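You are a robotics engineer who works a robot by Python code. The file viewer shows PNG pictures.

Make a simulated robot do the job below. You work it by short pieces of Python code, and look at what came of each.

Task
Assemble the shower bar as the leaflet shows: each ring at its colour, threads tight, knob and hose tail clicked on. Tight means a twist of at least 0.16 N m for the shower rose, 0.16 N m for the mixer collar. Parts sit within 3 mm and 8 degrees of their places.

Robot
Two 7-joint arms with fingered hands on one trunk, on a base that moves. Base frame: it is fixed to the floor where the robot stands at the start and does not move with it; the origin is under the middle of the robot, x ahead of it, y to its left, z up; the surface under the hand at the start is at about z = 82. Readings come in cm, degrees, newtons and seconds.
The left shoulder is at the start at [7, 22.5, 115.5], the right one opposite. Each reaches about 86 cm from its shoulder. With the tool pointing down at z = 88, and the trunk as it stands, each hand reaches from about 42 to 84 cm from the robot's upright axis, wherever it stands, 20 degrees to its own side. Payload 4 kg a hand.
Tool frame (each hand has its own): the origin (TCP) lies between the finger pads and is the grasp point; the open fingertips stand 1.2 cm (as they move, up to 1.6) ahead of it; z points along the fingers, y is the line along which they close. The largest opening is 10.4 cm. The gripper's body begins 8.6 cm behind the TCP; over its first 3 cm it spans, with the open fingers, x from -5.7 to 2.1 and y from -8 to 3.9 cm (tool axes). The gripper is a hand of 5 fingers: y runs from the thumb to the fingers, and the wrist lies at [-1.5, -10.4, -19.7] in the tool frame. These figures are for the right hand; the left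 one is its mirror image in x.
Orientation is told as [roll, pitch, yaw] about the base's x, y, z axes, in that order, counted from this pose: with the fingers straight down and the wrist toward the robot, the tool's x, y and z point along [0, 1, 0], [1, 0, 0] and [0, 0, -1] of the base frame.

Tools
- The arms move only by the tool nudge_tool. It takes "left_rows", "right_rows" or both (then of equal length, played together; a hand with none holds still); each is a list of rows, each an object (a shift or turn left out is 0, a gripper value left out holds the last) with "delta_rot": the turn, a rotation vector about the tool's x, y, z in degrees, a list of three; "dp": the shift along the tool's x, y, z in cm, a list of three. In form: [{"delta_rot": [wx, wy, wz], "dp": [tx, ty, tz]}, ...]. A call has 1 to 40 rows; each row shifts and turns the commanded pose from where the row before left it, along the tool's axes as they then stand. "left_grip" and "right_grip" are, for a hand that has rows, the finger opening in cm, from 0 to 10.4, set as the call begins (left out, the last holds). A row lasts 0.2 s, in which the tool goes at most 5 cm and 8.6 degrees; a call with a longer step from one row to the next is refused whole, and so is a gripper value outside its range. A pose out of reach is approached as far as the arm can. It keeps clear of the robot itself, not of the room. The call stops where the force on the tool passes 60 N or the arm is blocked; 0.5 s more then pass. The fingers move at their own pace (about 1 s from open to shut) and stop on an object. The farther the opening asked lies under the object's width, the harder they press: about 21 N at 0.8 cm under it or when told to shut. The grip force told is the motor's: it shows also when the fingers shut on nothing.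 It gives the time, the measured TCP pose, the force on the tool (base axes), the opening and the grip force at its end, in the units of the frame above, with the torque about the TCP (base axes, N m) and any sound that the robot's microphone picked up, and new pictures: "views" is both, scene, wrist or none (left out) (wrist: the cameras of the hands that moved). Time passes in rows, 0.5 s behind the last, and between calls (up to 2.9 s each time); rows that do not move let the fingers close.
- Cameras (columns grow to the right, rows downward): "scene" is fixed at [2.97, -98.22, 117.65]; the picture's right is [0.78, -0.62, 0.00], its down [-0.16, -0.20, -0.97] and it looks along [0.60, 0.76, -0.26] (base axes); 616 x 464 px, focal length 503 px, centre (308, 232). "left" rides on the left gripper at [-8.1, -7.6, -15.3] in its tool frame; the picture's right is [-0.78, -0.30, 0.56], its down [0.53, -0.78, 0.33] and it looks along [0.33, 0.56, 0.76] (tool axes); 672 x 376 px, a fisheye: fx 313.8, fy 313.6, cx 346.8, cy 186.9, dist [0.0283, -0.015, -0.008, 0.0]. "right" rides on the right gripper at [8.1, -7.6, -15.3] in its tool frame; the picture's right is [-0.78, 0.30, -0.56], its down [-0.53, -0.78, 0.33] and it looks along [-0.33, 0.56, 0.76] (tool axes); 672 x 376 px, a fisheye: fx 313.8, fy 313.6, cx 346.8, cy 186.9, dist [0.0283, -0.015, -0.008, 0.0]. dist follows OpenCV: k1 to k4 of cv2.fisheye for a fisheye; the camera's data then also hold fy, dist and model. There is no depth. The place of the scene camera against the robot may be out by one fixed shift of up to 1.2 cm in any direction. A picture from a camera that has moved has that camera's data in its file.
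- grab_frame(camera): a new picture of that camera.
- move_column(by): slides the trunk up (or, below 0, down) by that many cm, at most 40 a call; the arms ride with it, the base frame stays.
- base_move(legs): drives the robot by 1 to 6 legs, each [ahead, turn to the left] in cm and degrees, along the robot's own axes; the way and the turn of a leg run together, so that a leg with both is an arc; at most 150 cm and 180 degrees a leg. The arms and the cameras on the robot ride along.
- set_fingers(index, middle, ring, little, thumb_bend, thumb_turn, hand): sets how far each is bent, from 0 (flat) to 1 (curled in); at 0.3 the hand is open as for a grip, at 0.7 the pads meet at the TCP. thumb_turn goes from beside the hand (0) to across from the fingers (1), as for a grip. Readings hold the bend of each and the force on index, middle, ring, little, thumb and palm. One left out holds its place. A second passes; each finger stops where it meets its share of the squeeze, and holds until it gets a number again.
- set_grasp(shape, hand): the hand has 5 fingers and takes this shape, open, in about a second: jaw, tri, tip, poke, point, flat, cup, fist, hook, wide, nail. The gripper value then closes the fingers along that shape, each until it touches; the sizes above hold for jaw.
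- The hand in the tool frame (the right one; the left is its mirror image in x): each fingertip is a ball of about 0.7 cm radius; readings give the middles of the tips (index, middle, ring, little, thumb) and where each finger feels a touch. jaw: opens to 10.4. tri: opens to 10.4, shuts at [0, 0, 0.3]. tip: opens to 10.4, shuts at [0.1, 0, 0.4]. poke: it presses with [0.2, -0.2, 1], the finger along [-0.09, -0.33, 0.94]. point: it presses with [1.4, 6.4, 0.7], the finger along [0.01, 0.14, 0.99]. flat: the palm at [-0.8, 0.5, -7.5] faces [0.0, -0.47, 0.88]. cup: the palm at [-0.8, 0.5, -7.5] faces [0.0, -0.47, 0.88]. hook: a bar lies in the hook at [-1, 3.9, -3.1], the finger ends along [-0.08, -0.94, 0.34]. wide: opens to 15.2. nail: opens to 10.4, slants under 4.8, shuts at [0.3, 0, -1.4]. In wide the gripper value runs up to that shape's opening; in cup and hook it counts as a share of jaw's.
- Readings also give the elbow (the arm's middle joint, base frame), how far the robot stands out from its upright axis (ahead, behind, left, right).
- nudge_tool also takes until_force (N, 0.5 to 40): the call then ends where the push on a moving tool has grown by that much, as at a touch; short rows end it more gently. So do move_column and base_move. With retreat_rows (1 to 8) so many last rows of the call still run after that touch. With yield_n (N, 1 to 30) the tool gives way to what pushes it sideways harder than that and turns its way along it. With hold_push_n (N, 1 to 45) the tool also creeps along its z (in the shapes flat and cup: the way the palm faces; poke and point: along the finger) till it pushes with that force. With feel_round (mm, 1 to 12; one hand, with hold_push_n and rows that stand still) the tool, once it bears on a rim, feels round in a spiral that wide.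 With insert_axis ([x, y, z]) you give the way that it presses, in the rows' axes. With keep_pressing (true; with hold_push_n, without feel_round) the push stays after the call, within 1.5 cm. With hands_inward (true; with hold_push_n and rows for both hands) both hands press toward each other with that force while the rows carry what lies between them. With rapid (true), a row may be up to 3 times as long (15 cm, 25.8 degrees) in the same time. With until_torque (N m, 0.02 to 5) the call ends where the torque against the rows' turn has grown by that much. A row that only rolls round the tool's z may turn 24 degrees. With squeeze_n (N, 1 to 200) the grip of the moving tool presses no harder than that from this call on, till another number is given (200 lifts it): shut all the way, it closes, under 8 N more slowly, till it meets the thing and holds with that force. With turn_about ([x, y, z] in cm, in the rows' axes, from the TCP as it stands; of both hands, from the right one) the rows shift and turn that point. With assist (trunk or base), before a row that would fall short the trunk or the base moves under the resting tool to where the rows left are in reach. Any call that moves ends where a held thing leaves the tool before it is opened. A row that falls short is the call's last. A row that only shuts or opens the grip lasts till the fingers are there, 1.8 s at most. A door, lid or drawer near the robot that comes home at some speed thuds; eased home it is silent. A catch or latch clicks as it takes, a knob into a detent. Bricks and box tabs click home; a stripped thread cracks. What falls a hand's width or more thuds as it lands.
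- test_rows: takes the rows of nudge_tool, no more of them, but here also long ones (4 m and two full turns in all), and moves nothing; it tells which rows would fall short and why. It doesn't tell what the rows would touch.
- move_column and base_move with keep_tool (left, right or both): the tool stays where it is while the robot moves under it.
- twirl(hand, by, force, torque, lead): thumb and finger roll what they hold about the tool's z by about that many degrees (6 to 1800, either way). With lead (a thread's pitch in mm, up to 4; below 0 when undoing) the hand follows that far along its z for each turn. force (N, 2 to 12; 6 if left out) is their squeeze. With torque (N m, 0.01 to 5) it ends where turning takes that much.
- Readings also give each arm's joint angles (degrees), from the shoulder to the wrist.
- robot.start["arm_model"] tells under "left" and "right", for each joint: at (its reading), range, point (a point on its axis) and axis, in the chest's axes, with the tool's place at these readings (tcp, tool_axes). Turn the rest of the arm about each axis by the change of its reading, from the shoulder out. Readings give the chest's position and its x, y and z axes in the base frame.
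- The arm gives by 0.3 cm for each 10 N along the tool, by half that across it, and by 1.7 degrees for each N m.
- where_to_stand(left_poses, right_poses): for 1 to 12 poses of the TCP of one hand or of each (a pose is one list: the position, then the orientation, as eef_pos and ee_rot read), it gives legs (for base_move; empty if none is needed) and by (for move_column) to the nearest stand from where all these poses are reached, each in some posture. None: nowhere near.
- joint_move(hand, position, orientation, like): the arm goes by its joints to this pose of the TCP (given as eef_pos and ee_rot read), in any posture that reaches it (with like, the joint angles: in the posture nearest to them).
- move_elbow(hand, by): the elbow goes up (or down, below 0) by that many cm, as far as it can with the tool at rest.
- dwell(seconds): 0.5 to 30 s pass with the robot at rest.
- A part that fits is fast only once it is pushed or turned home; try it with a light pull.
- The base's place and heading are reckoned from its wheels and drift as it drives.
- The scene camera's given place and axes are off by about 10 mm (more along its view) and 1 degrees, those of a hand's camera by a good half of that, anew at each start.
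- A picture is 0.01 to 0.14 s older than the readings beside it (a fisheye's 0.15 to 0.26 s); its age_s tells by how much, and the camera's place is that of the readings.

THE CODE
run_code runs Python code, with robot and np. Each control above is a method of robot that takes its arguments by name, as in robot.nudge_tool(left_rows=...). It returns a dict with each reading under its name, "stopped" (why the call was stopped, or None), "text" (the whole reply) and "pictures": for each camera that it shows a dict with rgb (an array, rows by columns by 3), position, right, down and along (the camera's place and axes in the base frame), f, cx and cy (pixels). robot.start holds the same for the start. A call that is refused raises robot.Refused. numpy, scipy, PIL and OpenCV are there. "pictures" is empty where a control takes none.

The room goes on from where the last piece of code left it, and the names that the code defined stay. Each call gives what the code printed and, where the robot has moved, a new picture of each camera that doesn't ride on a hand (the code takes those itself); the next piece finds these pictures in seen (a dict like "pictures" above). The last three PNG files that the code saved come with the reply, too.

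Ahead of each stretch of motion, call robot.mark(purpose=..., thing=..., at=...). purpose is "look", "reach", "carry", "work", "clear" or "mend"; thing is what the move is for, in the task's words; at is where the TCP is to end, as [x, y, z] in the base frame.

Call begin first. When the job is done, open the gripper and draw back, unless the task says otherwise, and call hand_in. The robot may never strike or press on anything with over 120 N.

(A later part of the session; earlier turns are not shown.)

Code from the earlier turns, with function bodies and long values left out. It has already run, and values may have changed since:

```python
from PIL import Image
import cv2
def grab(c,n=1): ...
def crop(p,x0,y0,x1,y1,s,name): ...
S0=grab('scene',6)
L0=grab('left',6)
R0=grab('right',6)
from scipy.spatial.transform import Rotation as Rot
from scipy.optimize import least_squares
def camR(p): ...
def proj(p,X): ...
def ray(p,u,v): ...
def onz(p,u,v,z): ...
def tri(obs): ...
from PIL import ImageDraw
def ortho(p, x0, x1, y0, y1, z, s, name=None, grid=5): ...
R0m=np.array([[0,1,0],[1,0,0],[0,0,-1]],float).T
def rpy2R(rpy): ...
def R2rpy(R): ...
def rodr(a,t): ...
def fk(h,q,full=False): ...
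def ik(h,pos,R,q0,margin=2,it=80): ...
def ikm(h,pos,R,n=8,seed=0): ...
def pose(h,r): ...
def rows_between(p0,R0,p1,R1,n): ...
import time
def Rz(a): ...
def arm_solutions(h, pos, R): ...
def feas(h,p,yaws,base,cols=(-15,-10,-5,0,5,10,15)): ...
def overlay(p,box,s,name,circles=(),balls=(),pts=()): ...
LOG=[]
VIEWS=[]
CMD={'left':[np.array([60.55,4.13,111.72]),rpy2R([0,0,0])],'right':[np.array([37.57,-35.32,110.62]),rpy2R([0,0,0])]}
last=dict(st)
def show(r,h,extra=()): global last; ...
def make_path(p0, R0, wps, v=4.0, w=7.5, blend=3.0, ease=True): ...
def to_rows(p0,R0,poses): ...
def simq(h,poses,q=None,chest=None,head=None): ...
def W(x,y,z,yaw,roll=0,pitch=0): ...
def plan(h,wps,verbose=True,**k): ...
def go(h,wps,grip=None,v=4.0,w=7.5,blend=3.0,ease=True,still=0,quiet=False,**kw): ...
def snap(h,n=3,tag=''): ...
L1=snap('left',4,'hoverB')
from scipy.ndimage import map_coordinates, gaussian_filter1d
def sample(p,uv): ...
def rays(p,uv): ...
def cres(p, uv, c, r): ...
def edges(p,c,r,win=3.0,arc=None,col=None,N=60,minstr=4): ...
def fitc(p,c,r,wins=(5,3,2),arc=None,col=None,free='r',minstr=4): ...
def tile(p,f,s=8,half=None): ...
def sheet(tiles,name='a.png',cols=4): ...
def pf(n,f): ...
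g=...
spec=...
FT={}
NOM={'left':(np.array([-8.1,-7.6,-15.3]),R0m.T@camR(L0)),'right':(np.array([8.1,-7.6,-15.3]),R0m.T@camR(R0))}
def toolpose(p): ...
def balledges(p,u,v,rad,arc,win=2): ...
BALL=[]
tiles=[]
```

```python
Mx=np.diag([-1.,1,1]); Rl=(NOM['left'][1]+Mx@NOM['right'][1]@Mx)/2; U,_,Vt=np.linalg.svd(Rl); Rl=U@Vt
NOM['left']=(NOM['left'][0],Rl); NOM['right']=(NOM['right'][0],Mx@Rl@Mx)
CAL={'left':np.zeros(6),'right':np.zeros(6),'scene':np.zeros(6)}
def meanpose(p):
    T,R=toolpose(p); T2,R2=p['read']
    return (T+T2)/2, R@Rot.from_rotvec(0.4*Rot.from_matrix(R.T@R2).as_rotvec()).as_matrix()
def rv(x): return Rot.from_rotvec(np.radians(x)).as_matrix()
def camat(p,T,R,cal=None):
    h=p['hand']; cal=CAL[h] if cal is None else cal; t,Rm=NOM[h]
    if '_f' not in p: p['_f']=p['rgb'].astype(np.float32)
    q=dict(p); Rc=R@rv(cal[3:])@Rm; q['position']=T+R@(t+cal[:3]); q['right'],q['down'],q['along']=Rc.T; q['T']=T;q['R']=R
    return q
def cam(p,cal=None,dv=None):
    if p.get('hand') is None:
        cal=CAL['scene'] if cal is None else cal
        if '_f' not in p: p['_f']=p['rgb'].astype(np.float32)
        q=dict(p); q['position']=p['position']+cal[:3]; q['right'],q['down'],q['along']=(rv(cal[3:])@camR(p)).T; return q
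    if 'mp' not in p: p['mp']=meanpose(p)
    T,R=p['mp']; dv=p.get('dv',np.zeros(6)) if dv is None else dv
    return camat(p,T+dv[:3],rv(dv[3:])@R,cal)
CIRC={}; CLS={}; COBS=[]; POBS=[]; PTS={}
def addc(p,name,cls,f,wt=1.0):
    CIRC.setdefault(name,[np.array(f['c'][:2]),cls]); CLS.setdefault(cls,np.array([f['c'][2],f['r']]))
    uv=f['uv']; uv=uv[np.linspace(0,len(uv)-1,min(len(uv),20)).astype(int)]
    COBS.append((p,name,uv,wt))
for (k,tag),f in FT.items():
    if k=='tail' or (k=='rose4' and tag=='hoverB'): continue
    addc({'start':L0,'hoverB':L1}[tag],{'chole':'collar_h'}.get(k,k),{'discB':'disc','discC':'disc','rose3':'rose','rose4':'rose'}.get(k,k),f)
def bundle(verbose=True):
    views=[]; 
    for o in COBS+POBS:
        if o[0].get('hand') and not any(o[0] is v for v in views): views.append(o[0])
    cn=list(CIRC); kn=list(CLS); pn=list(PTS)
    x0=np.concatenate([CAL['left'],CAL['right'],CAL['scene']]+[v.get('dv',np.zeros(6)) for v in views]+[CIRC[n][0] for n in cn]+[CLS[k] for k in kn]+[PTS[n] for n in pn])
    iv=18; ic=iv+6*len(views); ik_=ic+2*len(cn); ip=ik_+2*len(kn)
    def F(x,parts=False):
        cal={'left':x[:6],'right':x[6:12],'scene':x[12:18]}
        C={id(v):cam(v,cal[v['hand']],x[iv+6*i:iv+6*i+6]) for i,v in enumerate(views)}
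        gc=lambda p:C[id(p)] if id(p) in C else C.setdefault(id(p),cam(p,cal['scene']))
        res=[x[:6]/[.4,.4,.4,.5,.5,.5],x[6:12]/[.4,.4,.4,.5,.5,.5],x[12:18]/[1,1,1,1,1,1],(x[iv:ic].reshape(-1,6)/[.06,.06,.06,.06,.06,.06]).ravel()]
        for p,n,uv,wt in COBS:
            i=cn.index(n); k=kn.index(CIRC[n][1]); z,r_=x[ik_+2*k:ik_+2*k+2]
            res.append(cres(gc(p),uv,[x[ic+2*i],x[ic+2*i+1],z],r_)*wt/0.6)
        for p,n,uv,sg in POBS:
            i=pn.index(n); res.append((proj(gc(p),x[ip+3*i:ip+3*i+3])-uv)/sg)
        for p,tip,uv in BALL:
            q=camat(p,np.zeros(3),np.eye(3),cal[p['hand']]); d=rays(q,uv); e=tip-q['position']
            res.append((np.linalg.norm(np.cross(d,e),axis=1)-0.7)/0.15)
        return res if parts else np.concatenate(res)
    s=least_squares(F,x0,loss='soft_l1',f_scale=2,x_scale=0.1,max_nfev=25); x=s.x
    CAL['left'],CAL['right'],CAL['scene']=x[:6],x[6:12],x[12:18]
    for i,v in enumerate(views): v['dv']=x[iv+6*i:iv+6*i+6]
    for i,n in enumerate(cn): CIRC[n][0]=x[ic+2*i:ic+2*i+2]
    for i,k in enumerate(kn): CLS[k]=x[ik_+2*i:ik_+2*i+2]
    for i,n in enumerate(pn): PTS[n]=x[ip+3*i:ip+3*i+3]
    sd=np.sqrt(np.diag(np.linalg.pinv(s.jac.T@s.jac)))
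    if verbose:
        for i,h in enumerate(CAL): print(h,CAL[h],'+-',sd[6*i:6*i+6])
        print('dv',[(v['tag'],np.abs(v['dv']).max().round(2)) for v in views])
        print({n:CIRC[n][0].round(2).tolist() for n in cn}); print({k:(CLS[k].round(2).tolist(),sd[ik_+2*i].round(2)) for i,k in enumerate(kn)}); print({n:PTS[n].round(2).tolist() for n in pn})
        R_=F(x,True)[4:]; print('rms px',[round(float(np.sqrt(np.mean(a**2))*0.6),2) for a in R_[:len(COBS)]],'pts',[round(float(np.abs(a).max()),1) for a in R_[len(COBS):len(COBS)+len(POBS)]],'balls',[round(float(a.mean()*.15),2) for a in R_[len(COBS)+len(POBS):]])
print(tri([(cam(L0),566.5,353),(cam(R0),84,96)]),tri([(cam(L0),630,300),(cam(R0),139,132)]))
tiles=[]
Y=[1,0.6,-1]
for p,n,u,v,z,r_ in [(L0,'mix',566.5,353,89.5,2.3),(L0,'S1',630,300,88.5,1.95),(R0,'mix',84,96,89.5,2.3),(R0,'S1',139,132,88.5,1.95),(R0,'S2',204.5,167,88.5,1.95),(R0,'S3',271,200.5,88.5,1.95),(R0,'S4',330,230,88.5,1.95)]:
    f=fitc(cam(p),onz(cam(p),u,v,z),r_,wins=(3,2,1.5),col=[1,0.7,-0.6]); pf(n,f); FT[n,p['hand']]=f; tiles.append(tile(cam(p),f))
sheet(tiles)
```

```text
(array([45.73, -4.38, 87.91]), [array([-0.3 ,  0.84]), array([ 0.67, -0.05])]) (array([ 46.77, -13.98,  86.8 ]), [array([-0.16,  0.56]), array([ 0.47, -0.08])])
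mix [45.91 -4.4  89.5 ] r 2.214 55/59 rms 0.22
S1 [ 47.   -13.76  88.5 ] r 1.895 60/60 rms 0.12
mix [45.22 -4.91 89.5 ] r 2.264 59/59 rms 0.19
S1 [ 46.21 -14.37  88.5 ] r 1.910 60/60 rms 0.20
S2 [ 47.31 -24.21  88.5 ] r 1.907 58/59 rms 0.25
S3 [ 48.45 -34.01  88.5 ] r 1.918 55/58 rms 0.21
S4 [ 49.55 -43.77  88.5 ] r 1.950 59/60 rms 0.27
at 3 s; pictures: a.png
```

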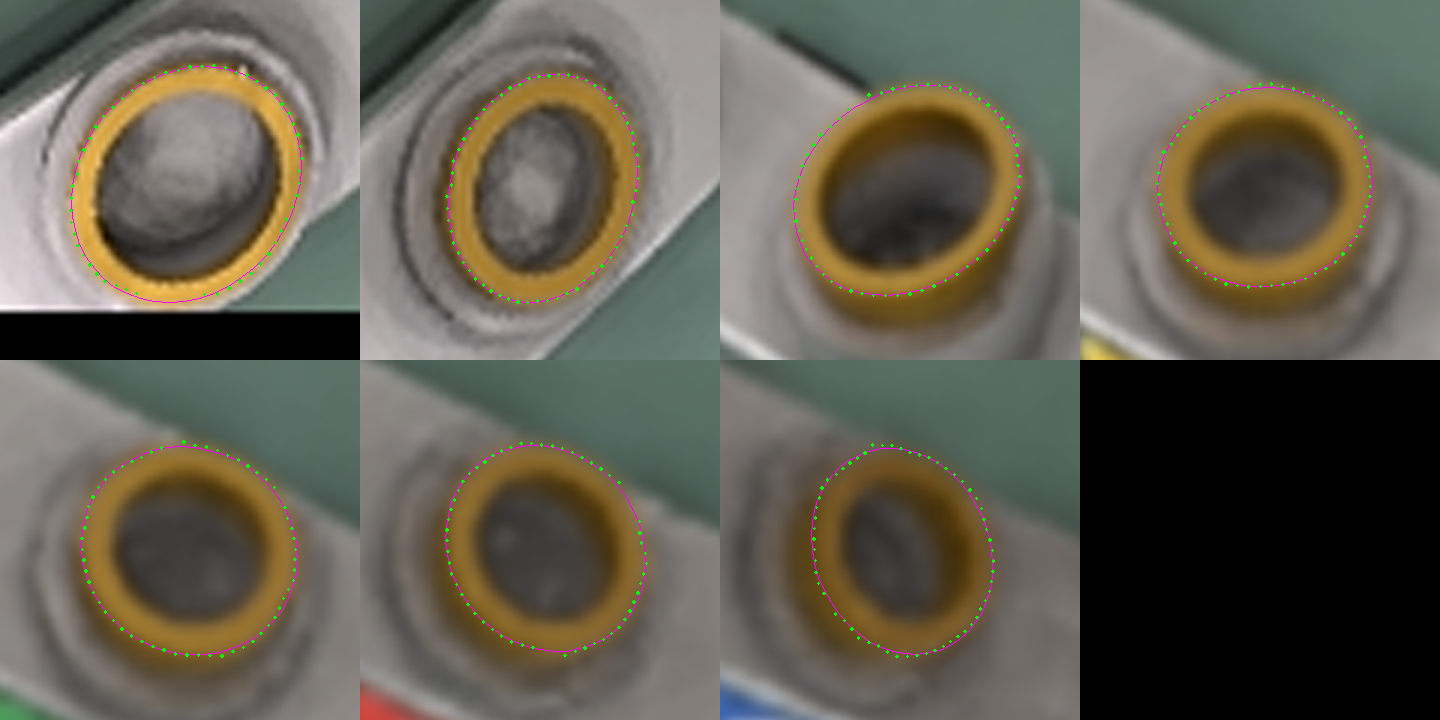

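```python
for (n,h),f in list(FT.items()):
    if h in('left','right'): addc(L0 if h=='left' else R0,n,'mix' if n=='mix' else 'sock',f)
src=open('/dev/null').read()
def bundle(verbose=True):
    views=[]; 
    for o in COBS+POBS:
        if o[0].get('hand') and not any(o[0] is v for v in views): views.append(o[0])
    cn=list(CIRC); kn=list(CLS); pn=list(PTS)
    x0=np.concatenate([CAL['left'],CAL['right'],CAL['scene']]+[v.get('dv',np.zeros(6)) for v in views]+[CIRC[n][0] for n in cn]+[CLS[k] for k in kn]+[PTS[n] for n in pn])
    iv=18; ic=iv+6*len(views); ik_=ic+2*len(cn); ip=ik_+2*len(kn)
    def F(x,parts=False):
        cal={'left':x[:6],'right':x[6:12],'scene':x[12:18]}
        C={id(v):cam(v,cal[v['hand']],x[iv+6*i:iv+6*i+6]) for i,v in enumerate(views)}
        gc=lambda p:C[id(p)] if id(p) in C else C.setdefault(id(p),cam(p,cal['scene']))
        res=[x[:6]/[.4,.4,.4,.5,.5,.5],x[6:12]/[.4,.4,.4,.5,.5,.5],x[12:18]/[1,1,1,1,1,1],(x[iv:ic].reshape(-1,6)/[.06,.06,.06,.06,.06,.06]).ravel()]
        def cc(n):
            i=cn.index(n); k=kn.index(CIRC[n][1]); return np.array([x[ic+2*i],x[ic+2*i+1],x[ik_+2*k]]),x[ik_+2*k+1]
        for p,n,uv,wt in COBS: res.append(cres(gc(p),uv,*cc(n))*wt/0.6)
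        for p,n,uv,sg in POBS:
            X=cc(n)[0] if n in CIRC else x[ip+3*pn.index(n):ip+3*pn.index(n)+3]
            res.append((proj(gc(p),X)-uv)/sg)
        for p,tip,uv in BALL:
            q=camat(p,np.zeros(3),np.eye(3),cal[p['hand']]); d=rays(q,uv); e=tip-q['position']
            res.append((np.linalg.norm(np.cross(d,e),axis=1)-0.7)/0.2)
        return res if parts else np.concatenate(res)
    s=least_squares(F,x0,loss='soft_l1',f_scale=2,x_scale=0.1,max_nfev=25); x=s.x
    CAL['left'],CAL['right'],CAL['scene']=x[:6],x[6:12],x[12:18]
    for i,v in enumerate(views): v['dv']=x[iv+6*i:iv+6*i+6]
    for i,n in enumerate(cn): CIRC[n][0]=x[ic+2*i:ic+2*i+2]
    for i,k in enumerate(kn): CLS[k]=x[ik_+2*i:ik_+2*i+2]
    for i,n in enumerate(pn): PTS[n]=x[ip+3*i:ip+3*i+3]
    sd=np.sqrt(np.diag(np.linalg.pinv(s.jac.T@s.jac)))
    if verbose:
        for i,h in enumerate(CAL): print(h,CAL[h],'+-',sd[6*i:6*i+6])
        print('dv',[(v['tag'],float(np.abs(v['dv']).max().round(2))) for v in views])
        print({n:CIRC[n][0].round(2).tolist() for n in cn}); print({k:(CLS[k].round(2).tolist(),float(sd[ik_+2*i].round(2))) for i,k in enumerate(kn)}); print({n:PTS[n].round(2).tolist() for n in pn})
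        R_=F(x,True)[4:]; print('rms px',[round(float(np.sqrt(np.mean(a**2))*0.6),2) for a in R_[:len(COBS)]],'pts',[round(float(np.abs(a).max()),1) for a in R_[len(COBS):len(COBS)+len(POBS)]],'balls',[round(float(a.mean()*.2),2) for a in R_[len(COBS)+len(POBS):]])
def addp(n,obs,sg=0.7):
    if n not in CIRC and n not in PTS: PTS[n]=tri([(cam(p),u,v) for p,u,v in obs])[0]
    for p,u,v in obs: POBS.append((p,n,np.array([u,v],float),sg))
for n,u,v in [('mix',194.6,236.2),('S1',221.8,251.6),('S2',253.9,263.8),('S3',291.1,278.1),('S4',335.2,295.3),('discB',236.6,218.4)]: addp(n,[(S0,u,v)],0.5)
addp('pinB',[(S0,236.5,210.6),(L0,323.5,270.3),(L1,290+845/8-.5,170+699/8-.5)])
addp('tail',[(S0,245.9,222.6),(L0,437.3,260.1),(L1,574.3,68.8),(R0,126.5,5.5)])
addp('leafBL',[(S0,265.7,253.8),(L0,515.5,235.7),(L1,601,29),(R0,160.3,57.5)],1.0)
addp('leafTL',[(S0,313.7,134.3),(L0,380.3,49.3)],1.0)
addp('leafTR',[(S0,478.5,150),(R0,465,51.3)],1.0)
addp('yellow',[(S0,436.8,327.3),(R0,385.9,213.6)]); addp('red',[(S0,490.6,332.8),(R0,412.3,208.6)])
addp('inlet',[(S0,173.4,228.2),(R0,44,70.5)])
addp('black',[(S0,268,211),(L0,309.9,219.8)])
t0=time.time(); bundle(); print(time.time()-t0)
```

```text
left [-0.36 -0.46  0.23  0.04 -0.08  0.2 ] +- [0.08 0.08 0.1  0.17 0.14 0.14]
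right [ 0.16  0.08  0.12  0.13 -0.17  0.19] +- [0.1  0.12 0.13 0.29 0.2  0.2 ]
scene [-0.72  0.42  0.77 -0.96  0.66  0.28] +- [0.35 0.45 0.49 0.17 0.37 0.18]
dv [('start', 0.02), ('hoverB', 0.02), ('start', 0.01)]
{'collar': [77.9, 4.82], 'collar_h': [77.89, 4.81], 'rose4': [89.91, 2.61], 'rose3': [82.94, 15.56], 'discB': [71.35, 22.96], 'discC': [70.2, 2.12], 'mix': [45.4, -4.77], 'S1': [46.43, -14.25], 'S2': [47.53, -24.19], 'S3': [48.64, -34.11], 'S4': [49.75, -44.02]}
{'collar': ([84.38, 2.81], 0.14), 'chole': ([84.38, 0.81], 0.14), 'rose': ([86.04, 2.36], 0.14), 'disc': ([83.04, 1.4], 0.14), 'mix': ([89.02, 2.25], 0.17), 'sock': ([87.88, 1.93], 0.18)}
{'pinB': [71.31, 22.95, 85.41], 'tail': [63.4, 4.63, 86.93], 'leafBL': [62.04, -5.82, 81.87], 'leafTL': [77.06, -4.6, 108.15], 'leafTR': [80.42, -46.49, 108.09], 'yellow': [60.62, -55.19, 83.53], 'red': [65.52, -61.22, 83.49], 'inlet': [44.32, 3.37, 89.09], 'black': [82.74, 24.12, 83.33]}
rms px [0.16, 0.15, 0.28, 0.18, 0.38, 0.28, 0.23, 0.23, 0.2, 0.26, 0.25, 0.25, 0.18, 0.25, 0.2, 0.27, 0.2, 0.31] pts [0.4, 0.3, 0.2, 0.3, 0.4, 0.3, 0.3, 0.5, 0.2, 0.3, 0.3, 0.2, 0.9, 0.6, 0.4, 0.3, 0.0, 0.2, 0.1, 0.0, 0.0, 0.2, 0.2, 0.0, 0.0, 0.1, 0.1, 0.0, 0.0] balls [-0.01, -0.01, -0.03, 0.01, -0.01, 0.05, -0.07, 0.01, 0.06, -0.0]
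23.896124362945557
at 3 s; pictures: none, as the robot has not moved
```

```python
def aim(h,q,X,off=(0,0,0),yaw=None):
    # commanded pose that brings tool point 'off' to world point X, using the pose estimate of picture q
    R=CMD[h][1] if yaw is None else rpy2R([0,0,yaw])
    err=q['T']-q['cmd'][0]
    return np.array(X,float)-R@np.array(off,float)-err,R
q=cam(L1); print(q['T'],q['T']-q['cmd'][0])
tp,R=aim('left',q,[71.35,22.96,85.2],(-0.02,0.14,0))
r=go('left',[(tp+[0,0,3],R),(tp,R)],v=3,blend=1.5)
p=snap('left',3,'preB'); q=cam(p)
f=fitc(q,[71.35,22.96,83.04],1.4,wins=(3,2,1.5),col=[1,1,1],free='xy'); pf('disc',f); print('in tool',q['R'].T@(f['c']-q['T']),q['T'])
overlay(q,(290,180,420,310),8,'a.png',circles=[(f['c'],1.4),(np.r_[f['c'][:2],85.41],0.33)],balls=[(q['T']+q['R']@np.array(p['tips'][i]),0.7) for i in (0,1,4)])
```

```text
[71.93 23.34 92.1 ] [-0.07 -0.16  0.1 ]
t 4.4 stopped: None | eef_pos=[71.23, 23.35, 84.94] ee_rot=[-0.2, 0.0, -34.9] ft_force=[0.5, -0.4, 0.3] torque=[-0.02, -0.02, -0.04] finger_gap=2.88 grasp_force=0.0 finger forces=[0.0, 0.0, 0.0, 0.0, 0.0, 0.0] elbow=[33.16, 35.59, 99.98] joint angles=[56.3, 25.1, -34.2, 57.6, 57.3, -67.4, -24.5]
   > left joints allow a turn about the tool's z of: [30.0, -120.0]
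disc [71.95 23.45 83.04] r 1.400 4/4 rms 0.43
in tool [0.56 0.53 1.86] [71.2 23.3 84.9]
at 4 s; pictures: scene, a.png
```

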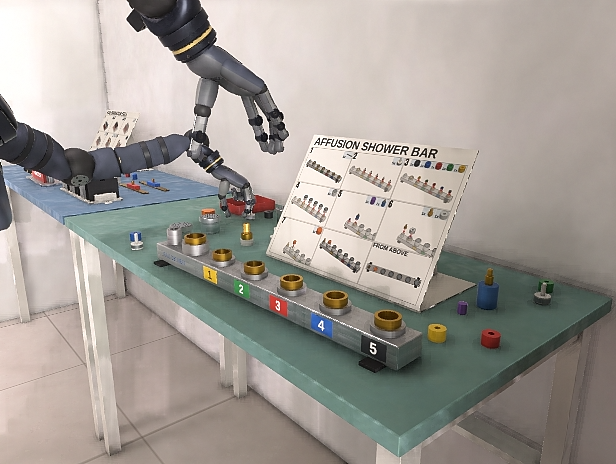

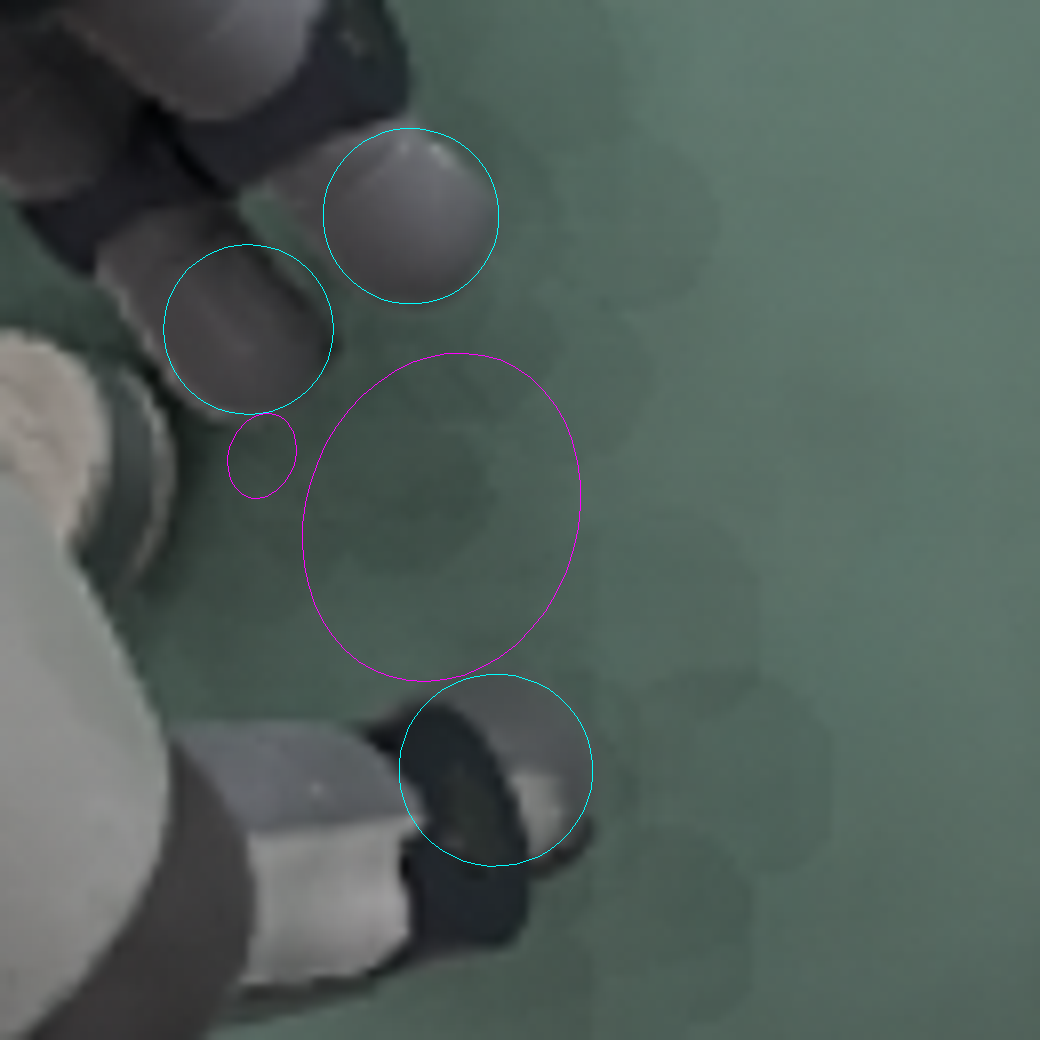

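```python
overlay(q,(0,0,672,376),2.2,'a.png',circles=[(np.r_[CIRC[n][0],CLS[CIRC[n][1]][0]],CLS[CIRC[n][1]][1]) for n in ['collar','rose3','rose4','discB','discC']])
S1_=grab('scene',3); a=crop(S0,190,170,290,250,7,'x.png'); b=crop(S1_,190,170,290,250,7,'x.png'); sheet([a,b],'b.png')
print(LOG[-1]['text']); print(to_rows(*L1['cmd'],make_path(*L1['cmd'],[(tp+[0,0,3],R),(tp,R)],v=3,blend=1.5)))
```

```text
time: 4.4
left_eef_pos: [71.23, 23.35, 84.94]
left_ee_rot: [-0.2, 0.0, -34.9]
left_ft_force: [0.5, -0.4, 0.3]
left_torque: [-0.02, -0.02, -0.04]
left_finger_gap: 2.88
left_grasp_force: 0.0
left_shape: tri
left_bend: [0.58, 0.59, 0.95, 0.96, 0.59, 1.0]
left_finger forces: [0.0, 0.0, 0.0, 0.0, 0.0, 0.0]
left_fingertips: [[-0.9, 2.16, 0.35], [0.87, 2.14, 0.38], [2.47, -0.72, -5.56], [3.65, -0.8, -6.21], [-0.07, -2.31, 0.26]]
left_joint angles: [56.3, 25.1, -34.2, 57.6, 57.3, -67.4, -24.5]
left_elbow: [33.16, 35.59, 99.98]
right_eef_pos: [37.56, -35.37, 110.6]
right_ee_rot: [0.0, 0.0, 0.0]
right_ft_force: [-0.8, 0.1, 0.1]
right_torque: [-0.03, 0.01, 0.02]
right_finger_gap: 10.34
right_grasp_force: 0.1
right_shape: jaw
right_bend: [0.3, 0.3, 0.3, 0.3, 0.3, 0.97]
right_finger forces: [0.0, 0.0, 0.0, 0.1, 0.1, 0.0]
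right_fingertips: [[0.63, 5.82, 0.39], [-1.13, 5.89, 0.47], [-2.83, 5.91, -0.02], [-4.27, 5.68, -1.94], [0.04, -5.93, 0.23]]
right_joint angles: [30.2, 127.8, -15.0, 133.7, 107.0, -49.5, 34.5]
right_elbow: [-1.09, -49.0, 133.51]
left joints allow a turn about the tool's z of: [30.0, -120.0]
trunk travel left (down, up): [-65.0, 29.0]
robot x, y, heading: [-0.03, 0.11, 0.1]
stands out: [77.1, 27.0, 43.0, 56.9]
chest position: [0.07, 0.06, 115.41]
chest axes: [[1.0, 0.0, -0.0002], [0.0, 1.0, 0.0], [0.0002, 0.0, 1.0]]
[{'dp': [-0.20259095782355774, -0.12766906431346642, 1.2547034148693825], 'delta_rot': [0.0, 0.0, 2.6011165993175797e-14]}, {'dp': [-0.3398115602256825, -0.21414294301669065, 2.2844687487346103], 'delta_rot': [0.0, 0.0, 0.0]}, {'dp': [-0.08683134411292215, -0.05471950266226304, 2.3127477570671853], 'delta_rot': [0.0, 0.0, 0.0]}, {'dp': [0.0, 0.0, 1.0451043300063387], 'delta_rot': [0.0, 0.0, 0.0]}]
at 4 s; pictures: a.png, x.png, b.png
```

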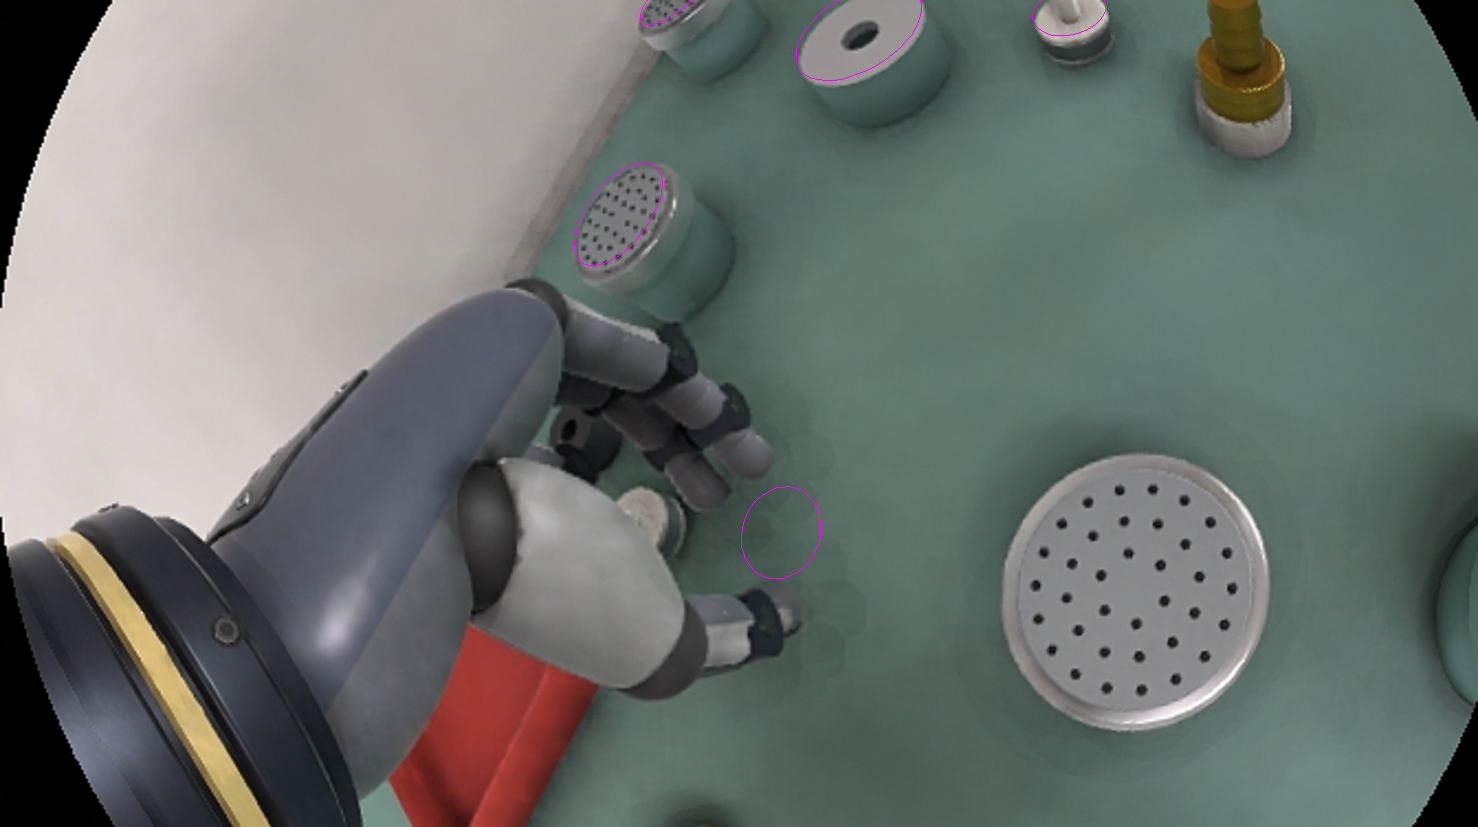

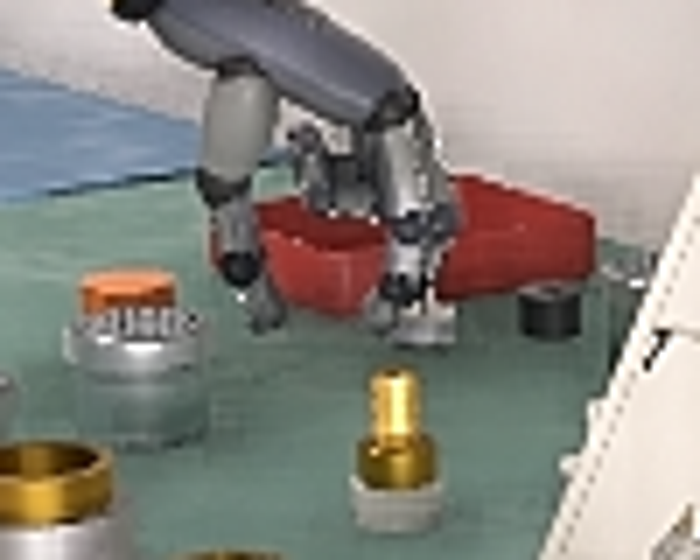

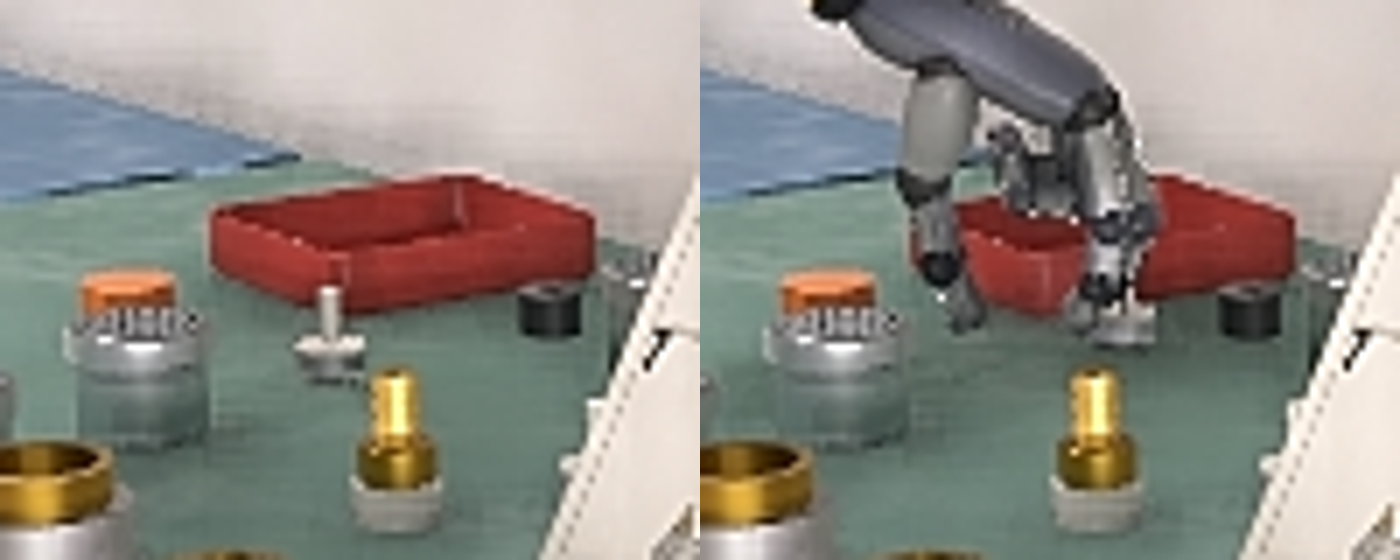

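```python
c0=onz(q,291,237,83.04); print(c0)
f=fitc(q,c0,1.4,wins=(5,3,2),col=[1,1,1],free='xy',minstr=10); pf('disc',f)
print(onz(cam(S1_),190+430/7-.5,170+315/7-.5,83.04), proj(cam(S1_),f['c']))
sheet([tile(q,f)])
```

```text
[76.67 25.25 83.04]
disc [76.79 25.43 83.04] r 1.400 23/31 rms 0.43
[77.03 24.52 83.04] [248.6  214.03]
at 4 s; pictures: a.png
```

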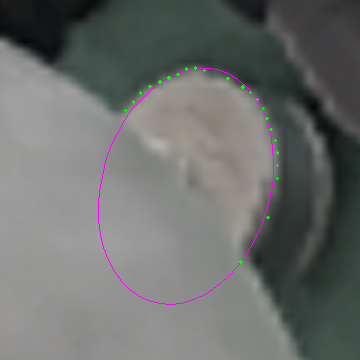

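```python
robot.mark(purpose='mend',thing='stem',at=[76.7,25.3,85.2])
c=CMD['left'][0]
r=go('left',[W(c[0],c[1],88,-35),W(76.7,25.4,88,-35)],v=3,blend=1.2)
p=snap('left',3,'hoverB2'); q=cam(p)
f=fitc(q,[76.7,25.3,83.04],1.4,wins=(5,3,1.5),col=[1,1,1],free='xy'); pf('disc',f); print('in tool',q['R'].T@(f['c']-q['T']),q['T'],q['T']-q['cmd'][0])
overlay(q,(290,180,420,310),8,'a.png',circles=[(f['c'],1.4),(np.r_[f['c'][:2],85.41],0.33)],balls=[(q['T']+q['R']@np.array(p['tips'][i]),0.7) for i in (0,1,4)])
```

```text
t 5.7 stopped: None | eef_pos=[76.52, 25.38, 88.43] ee_rot=[-0.2, 0.0, -34.9] ft_force=[0.5, 1.1, 0.2] torque=[0.02, 0.01, 0.0] finger_gap=2.88 grasp_force=0.1 finger forces=[0.0, 0.1, 0.0, 0.0, 0.0, 0.0] elbow=[37.7, 31.13, 107.0] joint angles=[71.9, 16.8, -33.2, 27.4, 59.6, -65.0, -40.0]
   > left joints allow a turn about the tool's z of: [0.0, -90.0]
disc [76.8  25.55 83.04] r 1.400 34/40 rms 0.37
in tool [0.27 0.07 5.17] [76.58 25.38 88.21] [-0.12 -0.02  0.21]
at 6 s; pictures: scene, a.png
```

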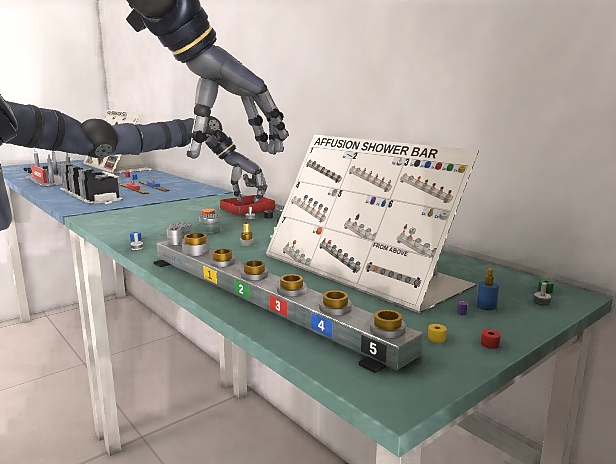

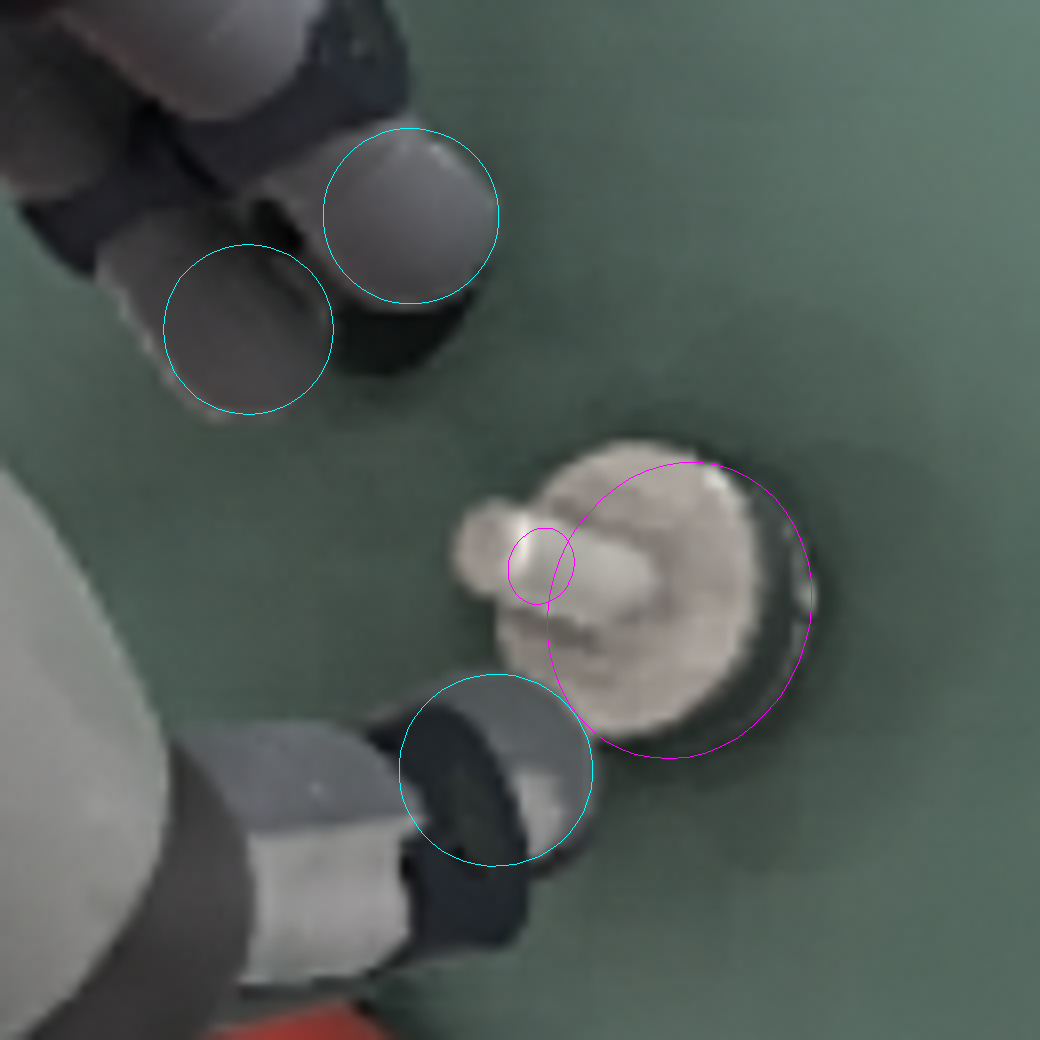

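```python
def search(p,c,r,rng=1.0,col=None,arc=None,step=0.05,cap=40):
    t=np.radians(np.linspace(0,360,48,endpoint=False) if arc is None else np.concatenate([np.linspace(a,b,max(3,int(48*(b-a)/360))) for a,b in np.reshape(arc,(-1,2))]))
    c=np.array(c,float); U=np.stack([np.cos(t),np.sin(t),0*t],1)
    g=np.arange(-rng,rng+1e-6,step); G=np.stack(np.meshgrid(g,g,[0],indexing='ij'),-1).reshape(-1,3)
    uv=proj(p,c+r*U); tg=proj(p,c+r*np.stack([np.cos(t+.01),np.sin(t+.01),0*t],1))-uv; n=np.c_[tg[:,1],-tg[:,0]]; n/=np.linalg.norm(n,axis=1)[:,None]
    n*=np.sign(((proj(p,c+1.05*r*U)-uv)*n).sum(1))[:,None]
    UV=proj(p,c+G[:,None]+r*U[None]); D=np.nan_to_num(sample(p,UV-1.3*n)-sample(p,UV+1.3*n))
    sc=np.linalg.norm(D,axis=2)/1.73 if col is None else D@np.array(col,float)/np.linalg.norm(col)
    sc=np.clip(sc,-cap,cap).mean(1); return c+G[sc.argmax()]
def find(p,c,r,col=None,arc=None,rng=1.0,free='xy',cap=60,minstr=4):
    return fitc(p,search(p,c,r,rng,col,arc,cap=cap),r,wins=(2,1.5),arc=arc,col=col,free=free,minstr=minstr)
p2=snap('left',3,'hoverB2b'); q2=cam(p2)
print(p['age_s'],p2['age_s'],p['position'],p2['position'])
for qq in (q,q2):
    f=find(qq,[76.8,25.5,83.04],1.4,[1,1,1]); pf('disc',f); print(proj(qq,f['c']),'in tool',qq['R'].T@(f['c']-qq['T']))
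f2=find(q2,[*f['c'][:2],85.41],0.36,[1,1,1],rng=0.3,free='r'); pf('pin',f2)
fc=find(q2,[*CIRC['collar'][0],84.38],2.81,[1,0.6,0.8],rng=0.5); pf('collar',fc)
sheet([tile(q2,f),tile(q2,f2),tile(q2,fc)])
```

```text
0.203 0.203 [ 65.76  23.11 103.29] [ 65.76  23.11 103.29]
disc [77.39 25.62 83.04] r 1.400 53/56 rms 0.32
[367.67 252.92] in tool [0.67 0.52 5.17]
disc [77.39 25.62 83.04] r 1.400 53/56 rms 0.33
[367.67 252.91] in tool [0.67 0.52 5.17]
pin [77.32 25.63 85.41] r 0.402 59/60 rms 0.20
collar [78.1   4.87 84.38] r 2.810 60/60 rms 0.15
at 6 s; pictures: a.png
```

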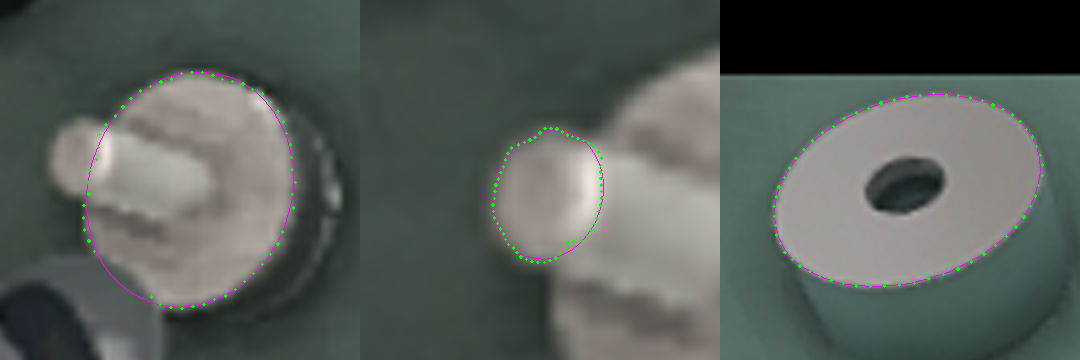

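```python
r=robot.dwell(seconds=0.5); show(r,'left')
p3=snap('left',3,'hoverB3'); q3=cam(p3); print(p3['age_s'],p3['position'],q3['T'],q3['T']-q3['cmd'][0])
f=find(q3,[77.2,25.5,83.04],1.4,[1,1,1]); pf('disc',f); print(proj(q3,f['c']),'in tool',q3['R'].T@(f['c']-q3['T']))
fc=find(q3,[*CIRC['collar'][0],84.38],2.81,[1,0.6,0.8],rng=0.5); pf('collar',fc)
```

```text
t 6.2 stopped: None | eef_pos=[76.54, 25.36, 88.43] ee_rot=[-0.1, 0.0, -34.9] ft_force=[0.4, 0.0, 0.5] torque=[0.02, -0.05, 0.01] finger_gap=2.88 grasp_force=0.0 finger forces=[0.1, 0.1, 0.0, 0.0, 0.0, 0.1] elbow=[37.35, 31.11, 107.1] joint angles=[71.7, 16.9, -33.2, 27.8, 59.5, -65.0, -39.8]
0.179 [ 65.76  23.06 103.27] [76.6  25.36 88.22] [-0.1  -0.04  0.22]
disc [77.26 25.49 83.04] r 1.400 57/59 rms 0.30
[370.02 252.5 ] in tool [0.48 0.46 5.18]
collar [78.    4.72 84.38] r 2.810 60/60 rms 0.16
at 6 s; pictures: scene
```

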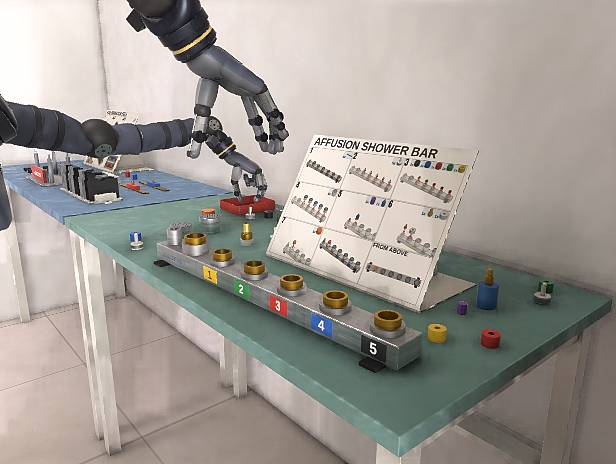

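```python
def meanpose(p):
    T,R=toolpose(p); T2,R2=p['read']
    Tm=(T*1.2+T2)/2.2; Rm=R@Rot.from_rotvec(0.4*Rot.from_matrix(R.T@R2).as_rotvec()).as_matrix()
    if np.linalg.norm(Tm-p['cmd'][0])<0.45 and not p.get('nocmd'): Tm=(Tm+p['cmd'][0])/2
    return Tm,Rm
p3.pop('mp'); q3=cam(p3); f=find(q3,[77.2,25.5,83.04],1.4,[1,1,1]); pf('disc',f)
def view(q,name='a.png',circles=(),box=None,s=8):
    box=box or ((290,180,420,310) if q['hand']=='left' else (274,180,404,310))
    return overlay(q,box,s,name,circles=circles,balls=[(q['T']+q['R']@np.array(q['tips'][i]),0.7) for i in (0,1,4)])
def intool(q,X): return q['R'].T@(np.array(X)-q['T'])
tp,R=aim('left',q3,[*f['c'][:2],85.2],(-0.02,0.14,0))
r=go('left',[(tp+[0,0,1.5],R),(tp,R)],v=1.5,blend=0.8,still=2)
p=snap('left',3,'preB2'); q=cam(p)
f=find(q,f['c'],1.4,[1,1,1]); pf('disc',f); print('in tool',intool(q,f['c']),q['T'],toolpose(p)[0],p['cmd'][0])
view(q,circles=[(f['c'],1.4),(np.r_[f['c'][:2],85.41],0.38)])
```

```text
disc [77.24 25.5  83.04] r 1.400 58/59 rms 0.30
t 7.2 stopped: None | eef_pos=[77.15, 25.52, 85.16] ee_rot=[-0.1, -0.1, -34.9] ft_force=[0.4, 0.1, 0.2] torque=[-0.01, 0.01, 0.0] finger_gap=2.88 grasp_force=0.1 finger forces=[0.1, 0.0, 0.1, 0.0, 0.0, 0.0] elbow=[38.92, 28.43, 108.7] joint angles=[75.3, 12.4, -31.6, 12.3, 60.9, -59.1, -49.3]
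   > left joints allow a turn about the tool's z of: [0.0, 0.0]
disc [77.28 25.66 83.04] r 1.400 48/50 rms 0.37
in tool [0.13 0.06 2.07] [77.16 25.58 85.11] [77.11 25.59 85.08] [77.19 25.61 85.1 ]
at 7 s; pictures: scene, a.png
```

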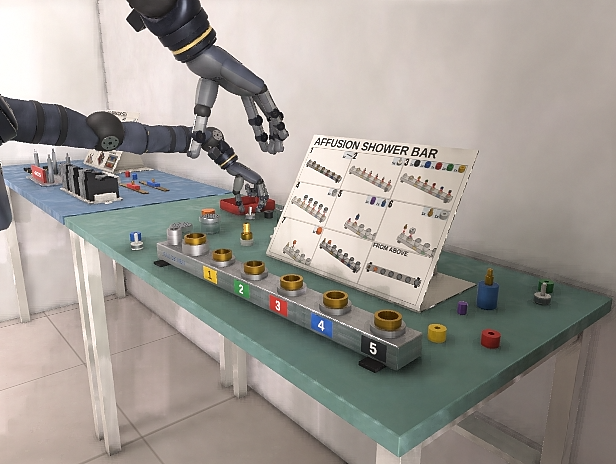

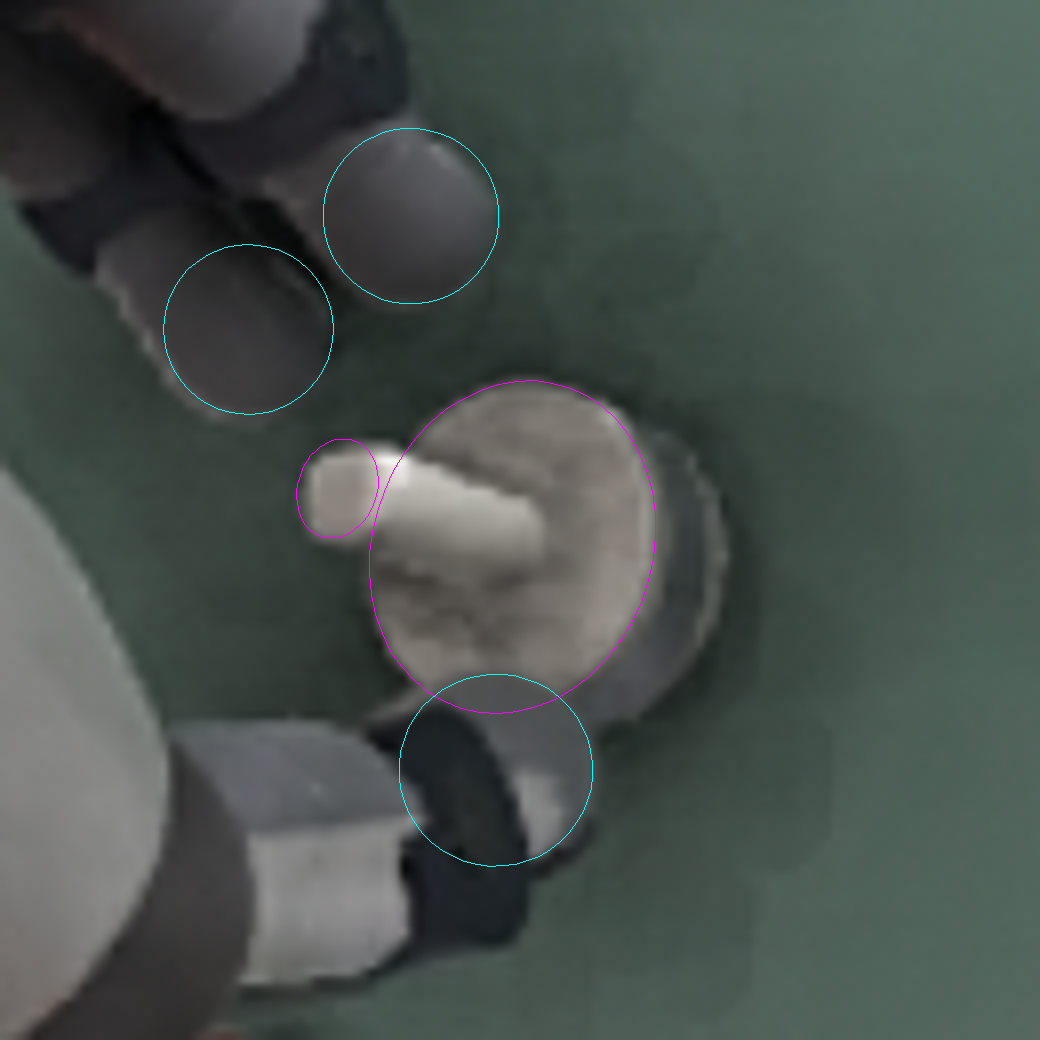

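```python
def grip(h,g,sq=None,n=1,**kw):
    a={h+'_rows':[{'dp':[0,0,0]}]*n,h+'_grip':g}
    if sq: a['squeeze_n']=sq
    r=robot.nudge_tool(**a,**kw); show(r,h,['fingertips']); return r
robot.mark(purpose='reach',thing='stem',at=CMD['left'][0].tolist())
r=grip('left',0,6)
p=snap('left',3,'gripB'); q=cam(p)
f=find(q,f['c'],1.4,[1,1,1]); pf('disc',f); print('in tool',intool(q,f['c']))
view(q,circles=[(f['c'],1.4),(np.r_[f['c'][:2],85.41],0.38)]); print(r['text'])
```

```text
t 9.1 stopped: None | eef_pos=[77.16, 25.51, 85.14] ee_rot=[-0.1, 0.0, -34.9] ft_force=[-0.2, 0.0, 0.6] torque=[0.0, -0.01, -0.05] finger_gap=0.0 grasp_force=6.0 finger forces=[2.9, 2.2, 0.1, 0.0, 3.4, 0.0] elbow=[38.92, 28.43, 108.7] joint angles=[75.3, 12.3, -31.6, 12.2, 60.9, -59.0, -49.3] fingertips=[[-0.89, 0.64, 0.36], [0.95, 0.4, 0.34], [2.52, -0.69, -5.84], [3.6, -0.76, -6.5], [-0.04, -0.49, 0.18]]
   > left joints allow a turn about the tool's z of: [0.0, 0.0]
disc [77.53 25.46 83.04] r 1.400 29/32 rms 0.33
in tool [0.11 0.37 2.06]
time: 9.1
left_eef_pos: [77.16, 25.51, 85.14]
left_ee_rot: [-0.1, 0.0, -34.9]
left_ft_force: [-0.2, 0.0, 0.6]
left_mean force: [-0.02, 0.46, 0.13]
left_torque: [0.0, -0.01, -0.05]
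left_finger_gap: 0.0
left_grasp_force: 6.0
left_shape: tri
left_bend: [0.7, 0.71, 0.98, 0.99, 0.71, 1.0]
left_finger forces: [2.9, 2.2, 0.1, 0.0, 3.4, 0.0]
left_fingertips: [[-0.89, 0.64, 0.36], [0.95, 0.4, 0.34], [2.52, -0.69, -5.84], [3.6, -0.76, -6.5], [-0.04, -0.49, 0.18]]
left_touch: [[-0.36, 0.54, 0.36], [0.37, 0.5, 0.33], -, -, [-0.03, 0.08, 0.22]]
left_joint angles: [75.3, 12.3, -31.6, 12.2, 60.9, -59.0, -49.3]
left_elbow: [38.92, 28.43, 108.7]
right_eef_pos: [37.54, -35.38, 110.6]
right_ee_rot: [0.0, 0.0, 0.0]
right_ft_force: [0.3, 0.5, 0.2]
right_mean force: [0.02, -0.05, -0.35]
right_torque: [-0.02, -0.01, 0.01]
right_finger_gap: 10.34
right_grasp_force: 0.0
right_shape: jaw
right_bend: [0.3, 0.3, 0.3, 0.3, 0.3, 0.97]
right_finger forces: [0.0, 0.1, 0.0, 0.0, 0.1, 0.0]
right_fingertips: [[0.63, 5.82, 0.39], [-1.13, 5.89, 0.47], [-2.83, 5.91, -0.02], [-4.27, 5.68, -1.94], [0.04, -5.93, 0.23]]
right_joint angles: [30.2, 127.8, -15.0, 133.7, 107.0, -49.5, 34.5]
right_elbow: [-1.09, -49.0, 133.51]
left joints allow a turn about the tool's z of: [0.0, 0.0]
trunk travel left (down, up): [-65.0, 29.0]
robot x, y, heading: [-0.03, 0.11, 0.1]
stands out: [82.5, 27.0, 38.5, 56.9]
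chest position: [0.06, 0.05, 115.41]
chest axes: [[1.0, 0.0, -0.0001], [0.0, 1.0, 0.0001], [0.0001, -0.0001, 1.0]]
at 9 s; pictures: scene, a.png
```

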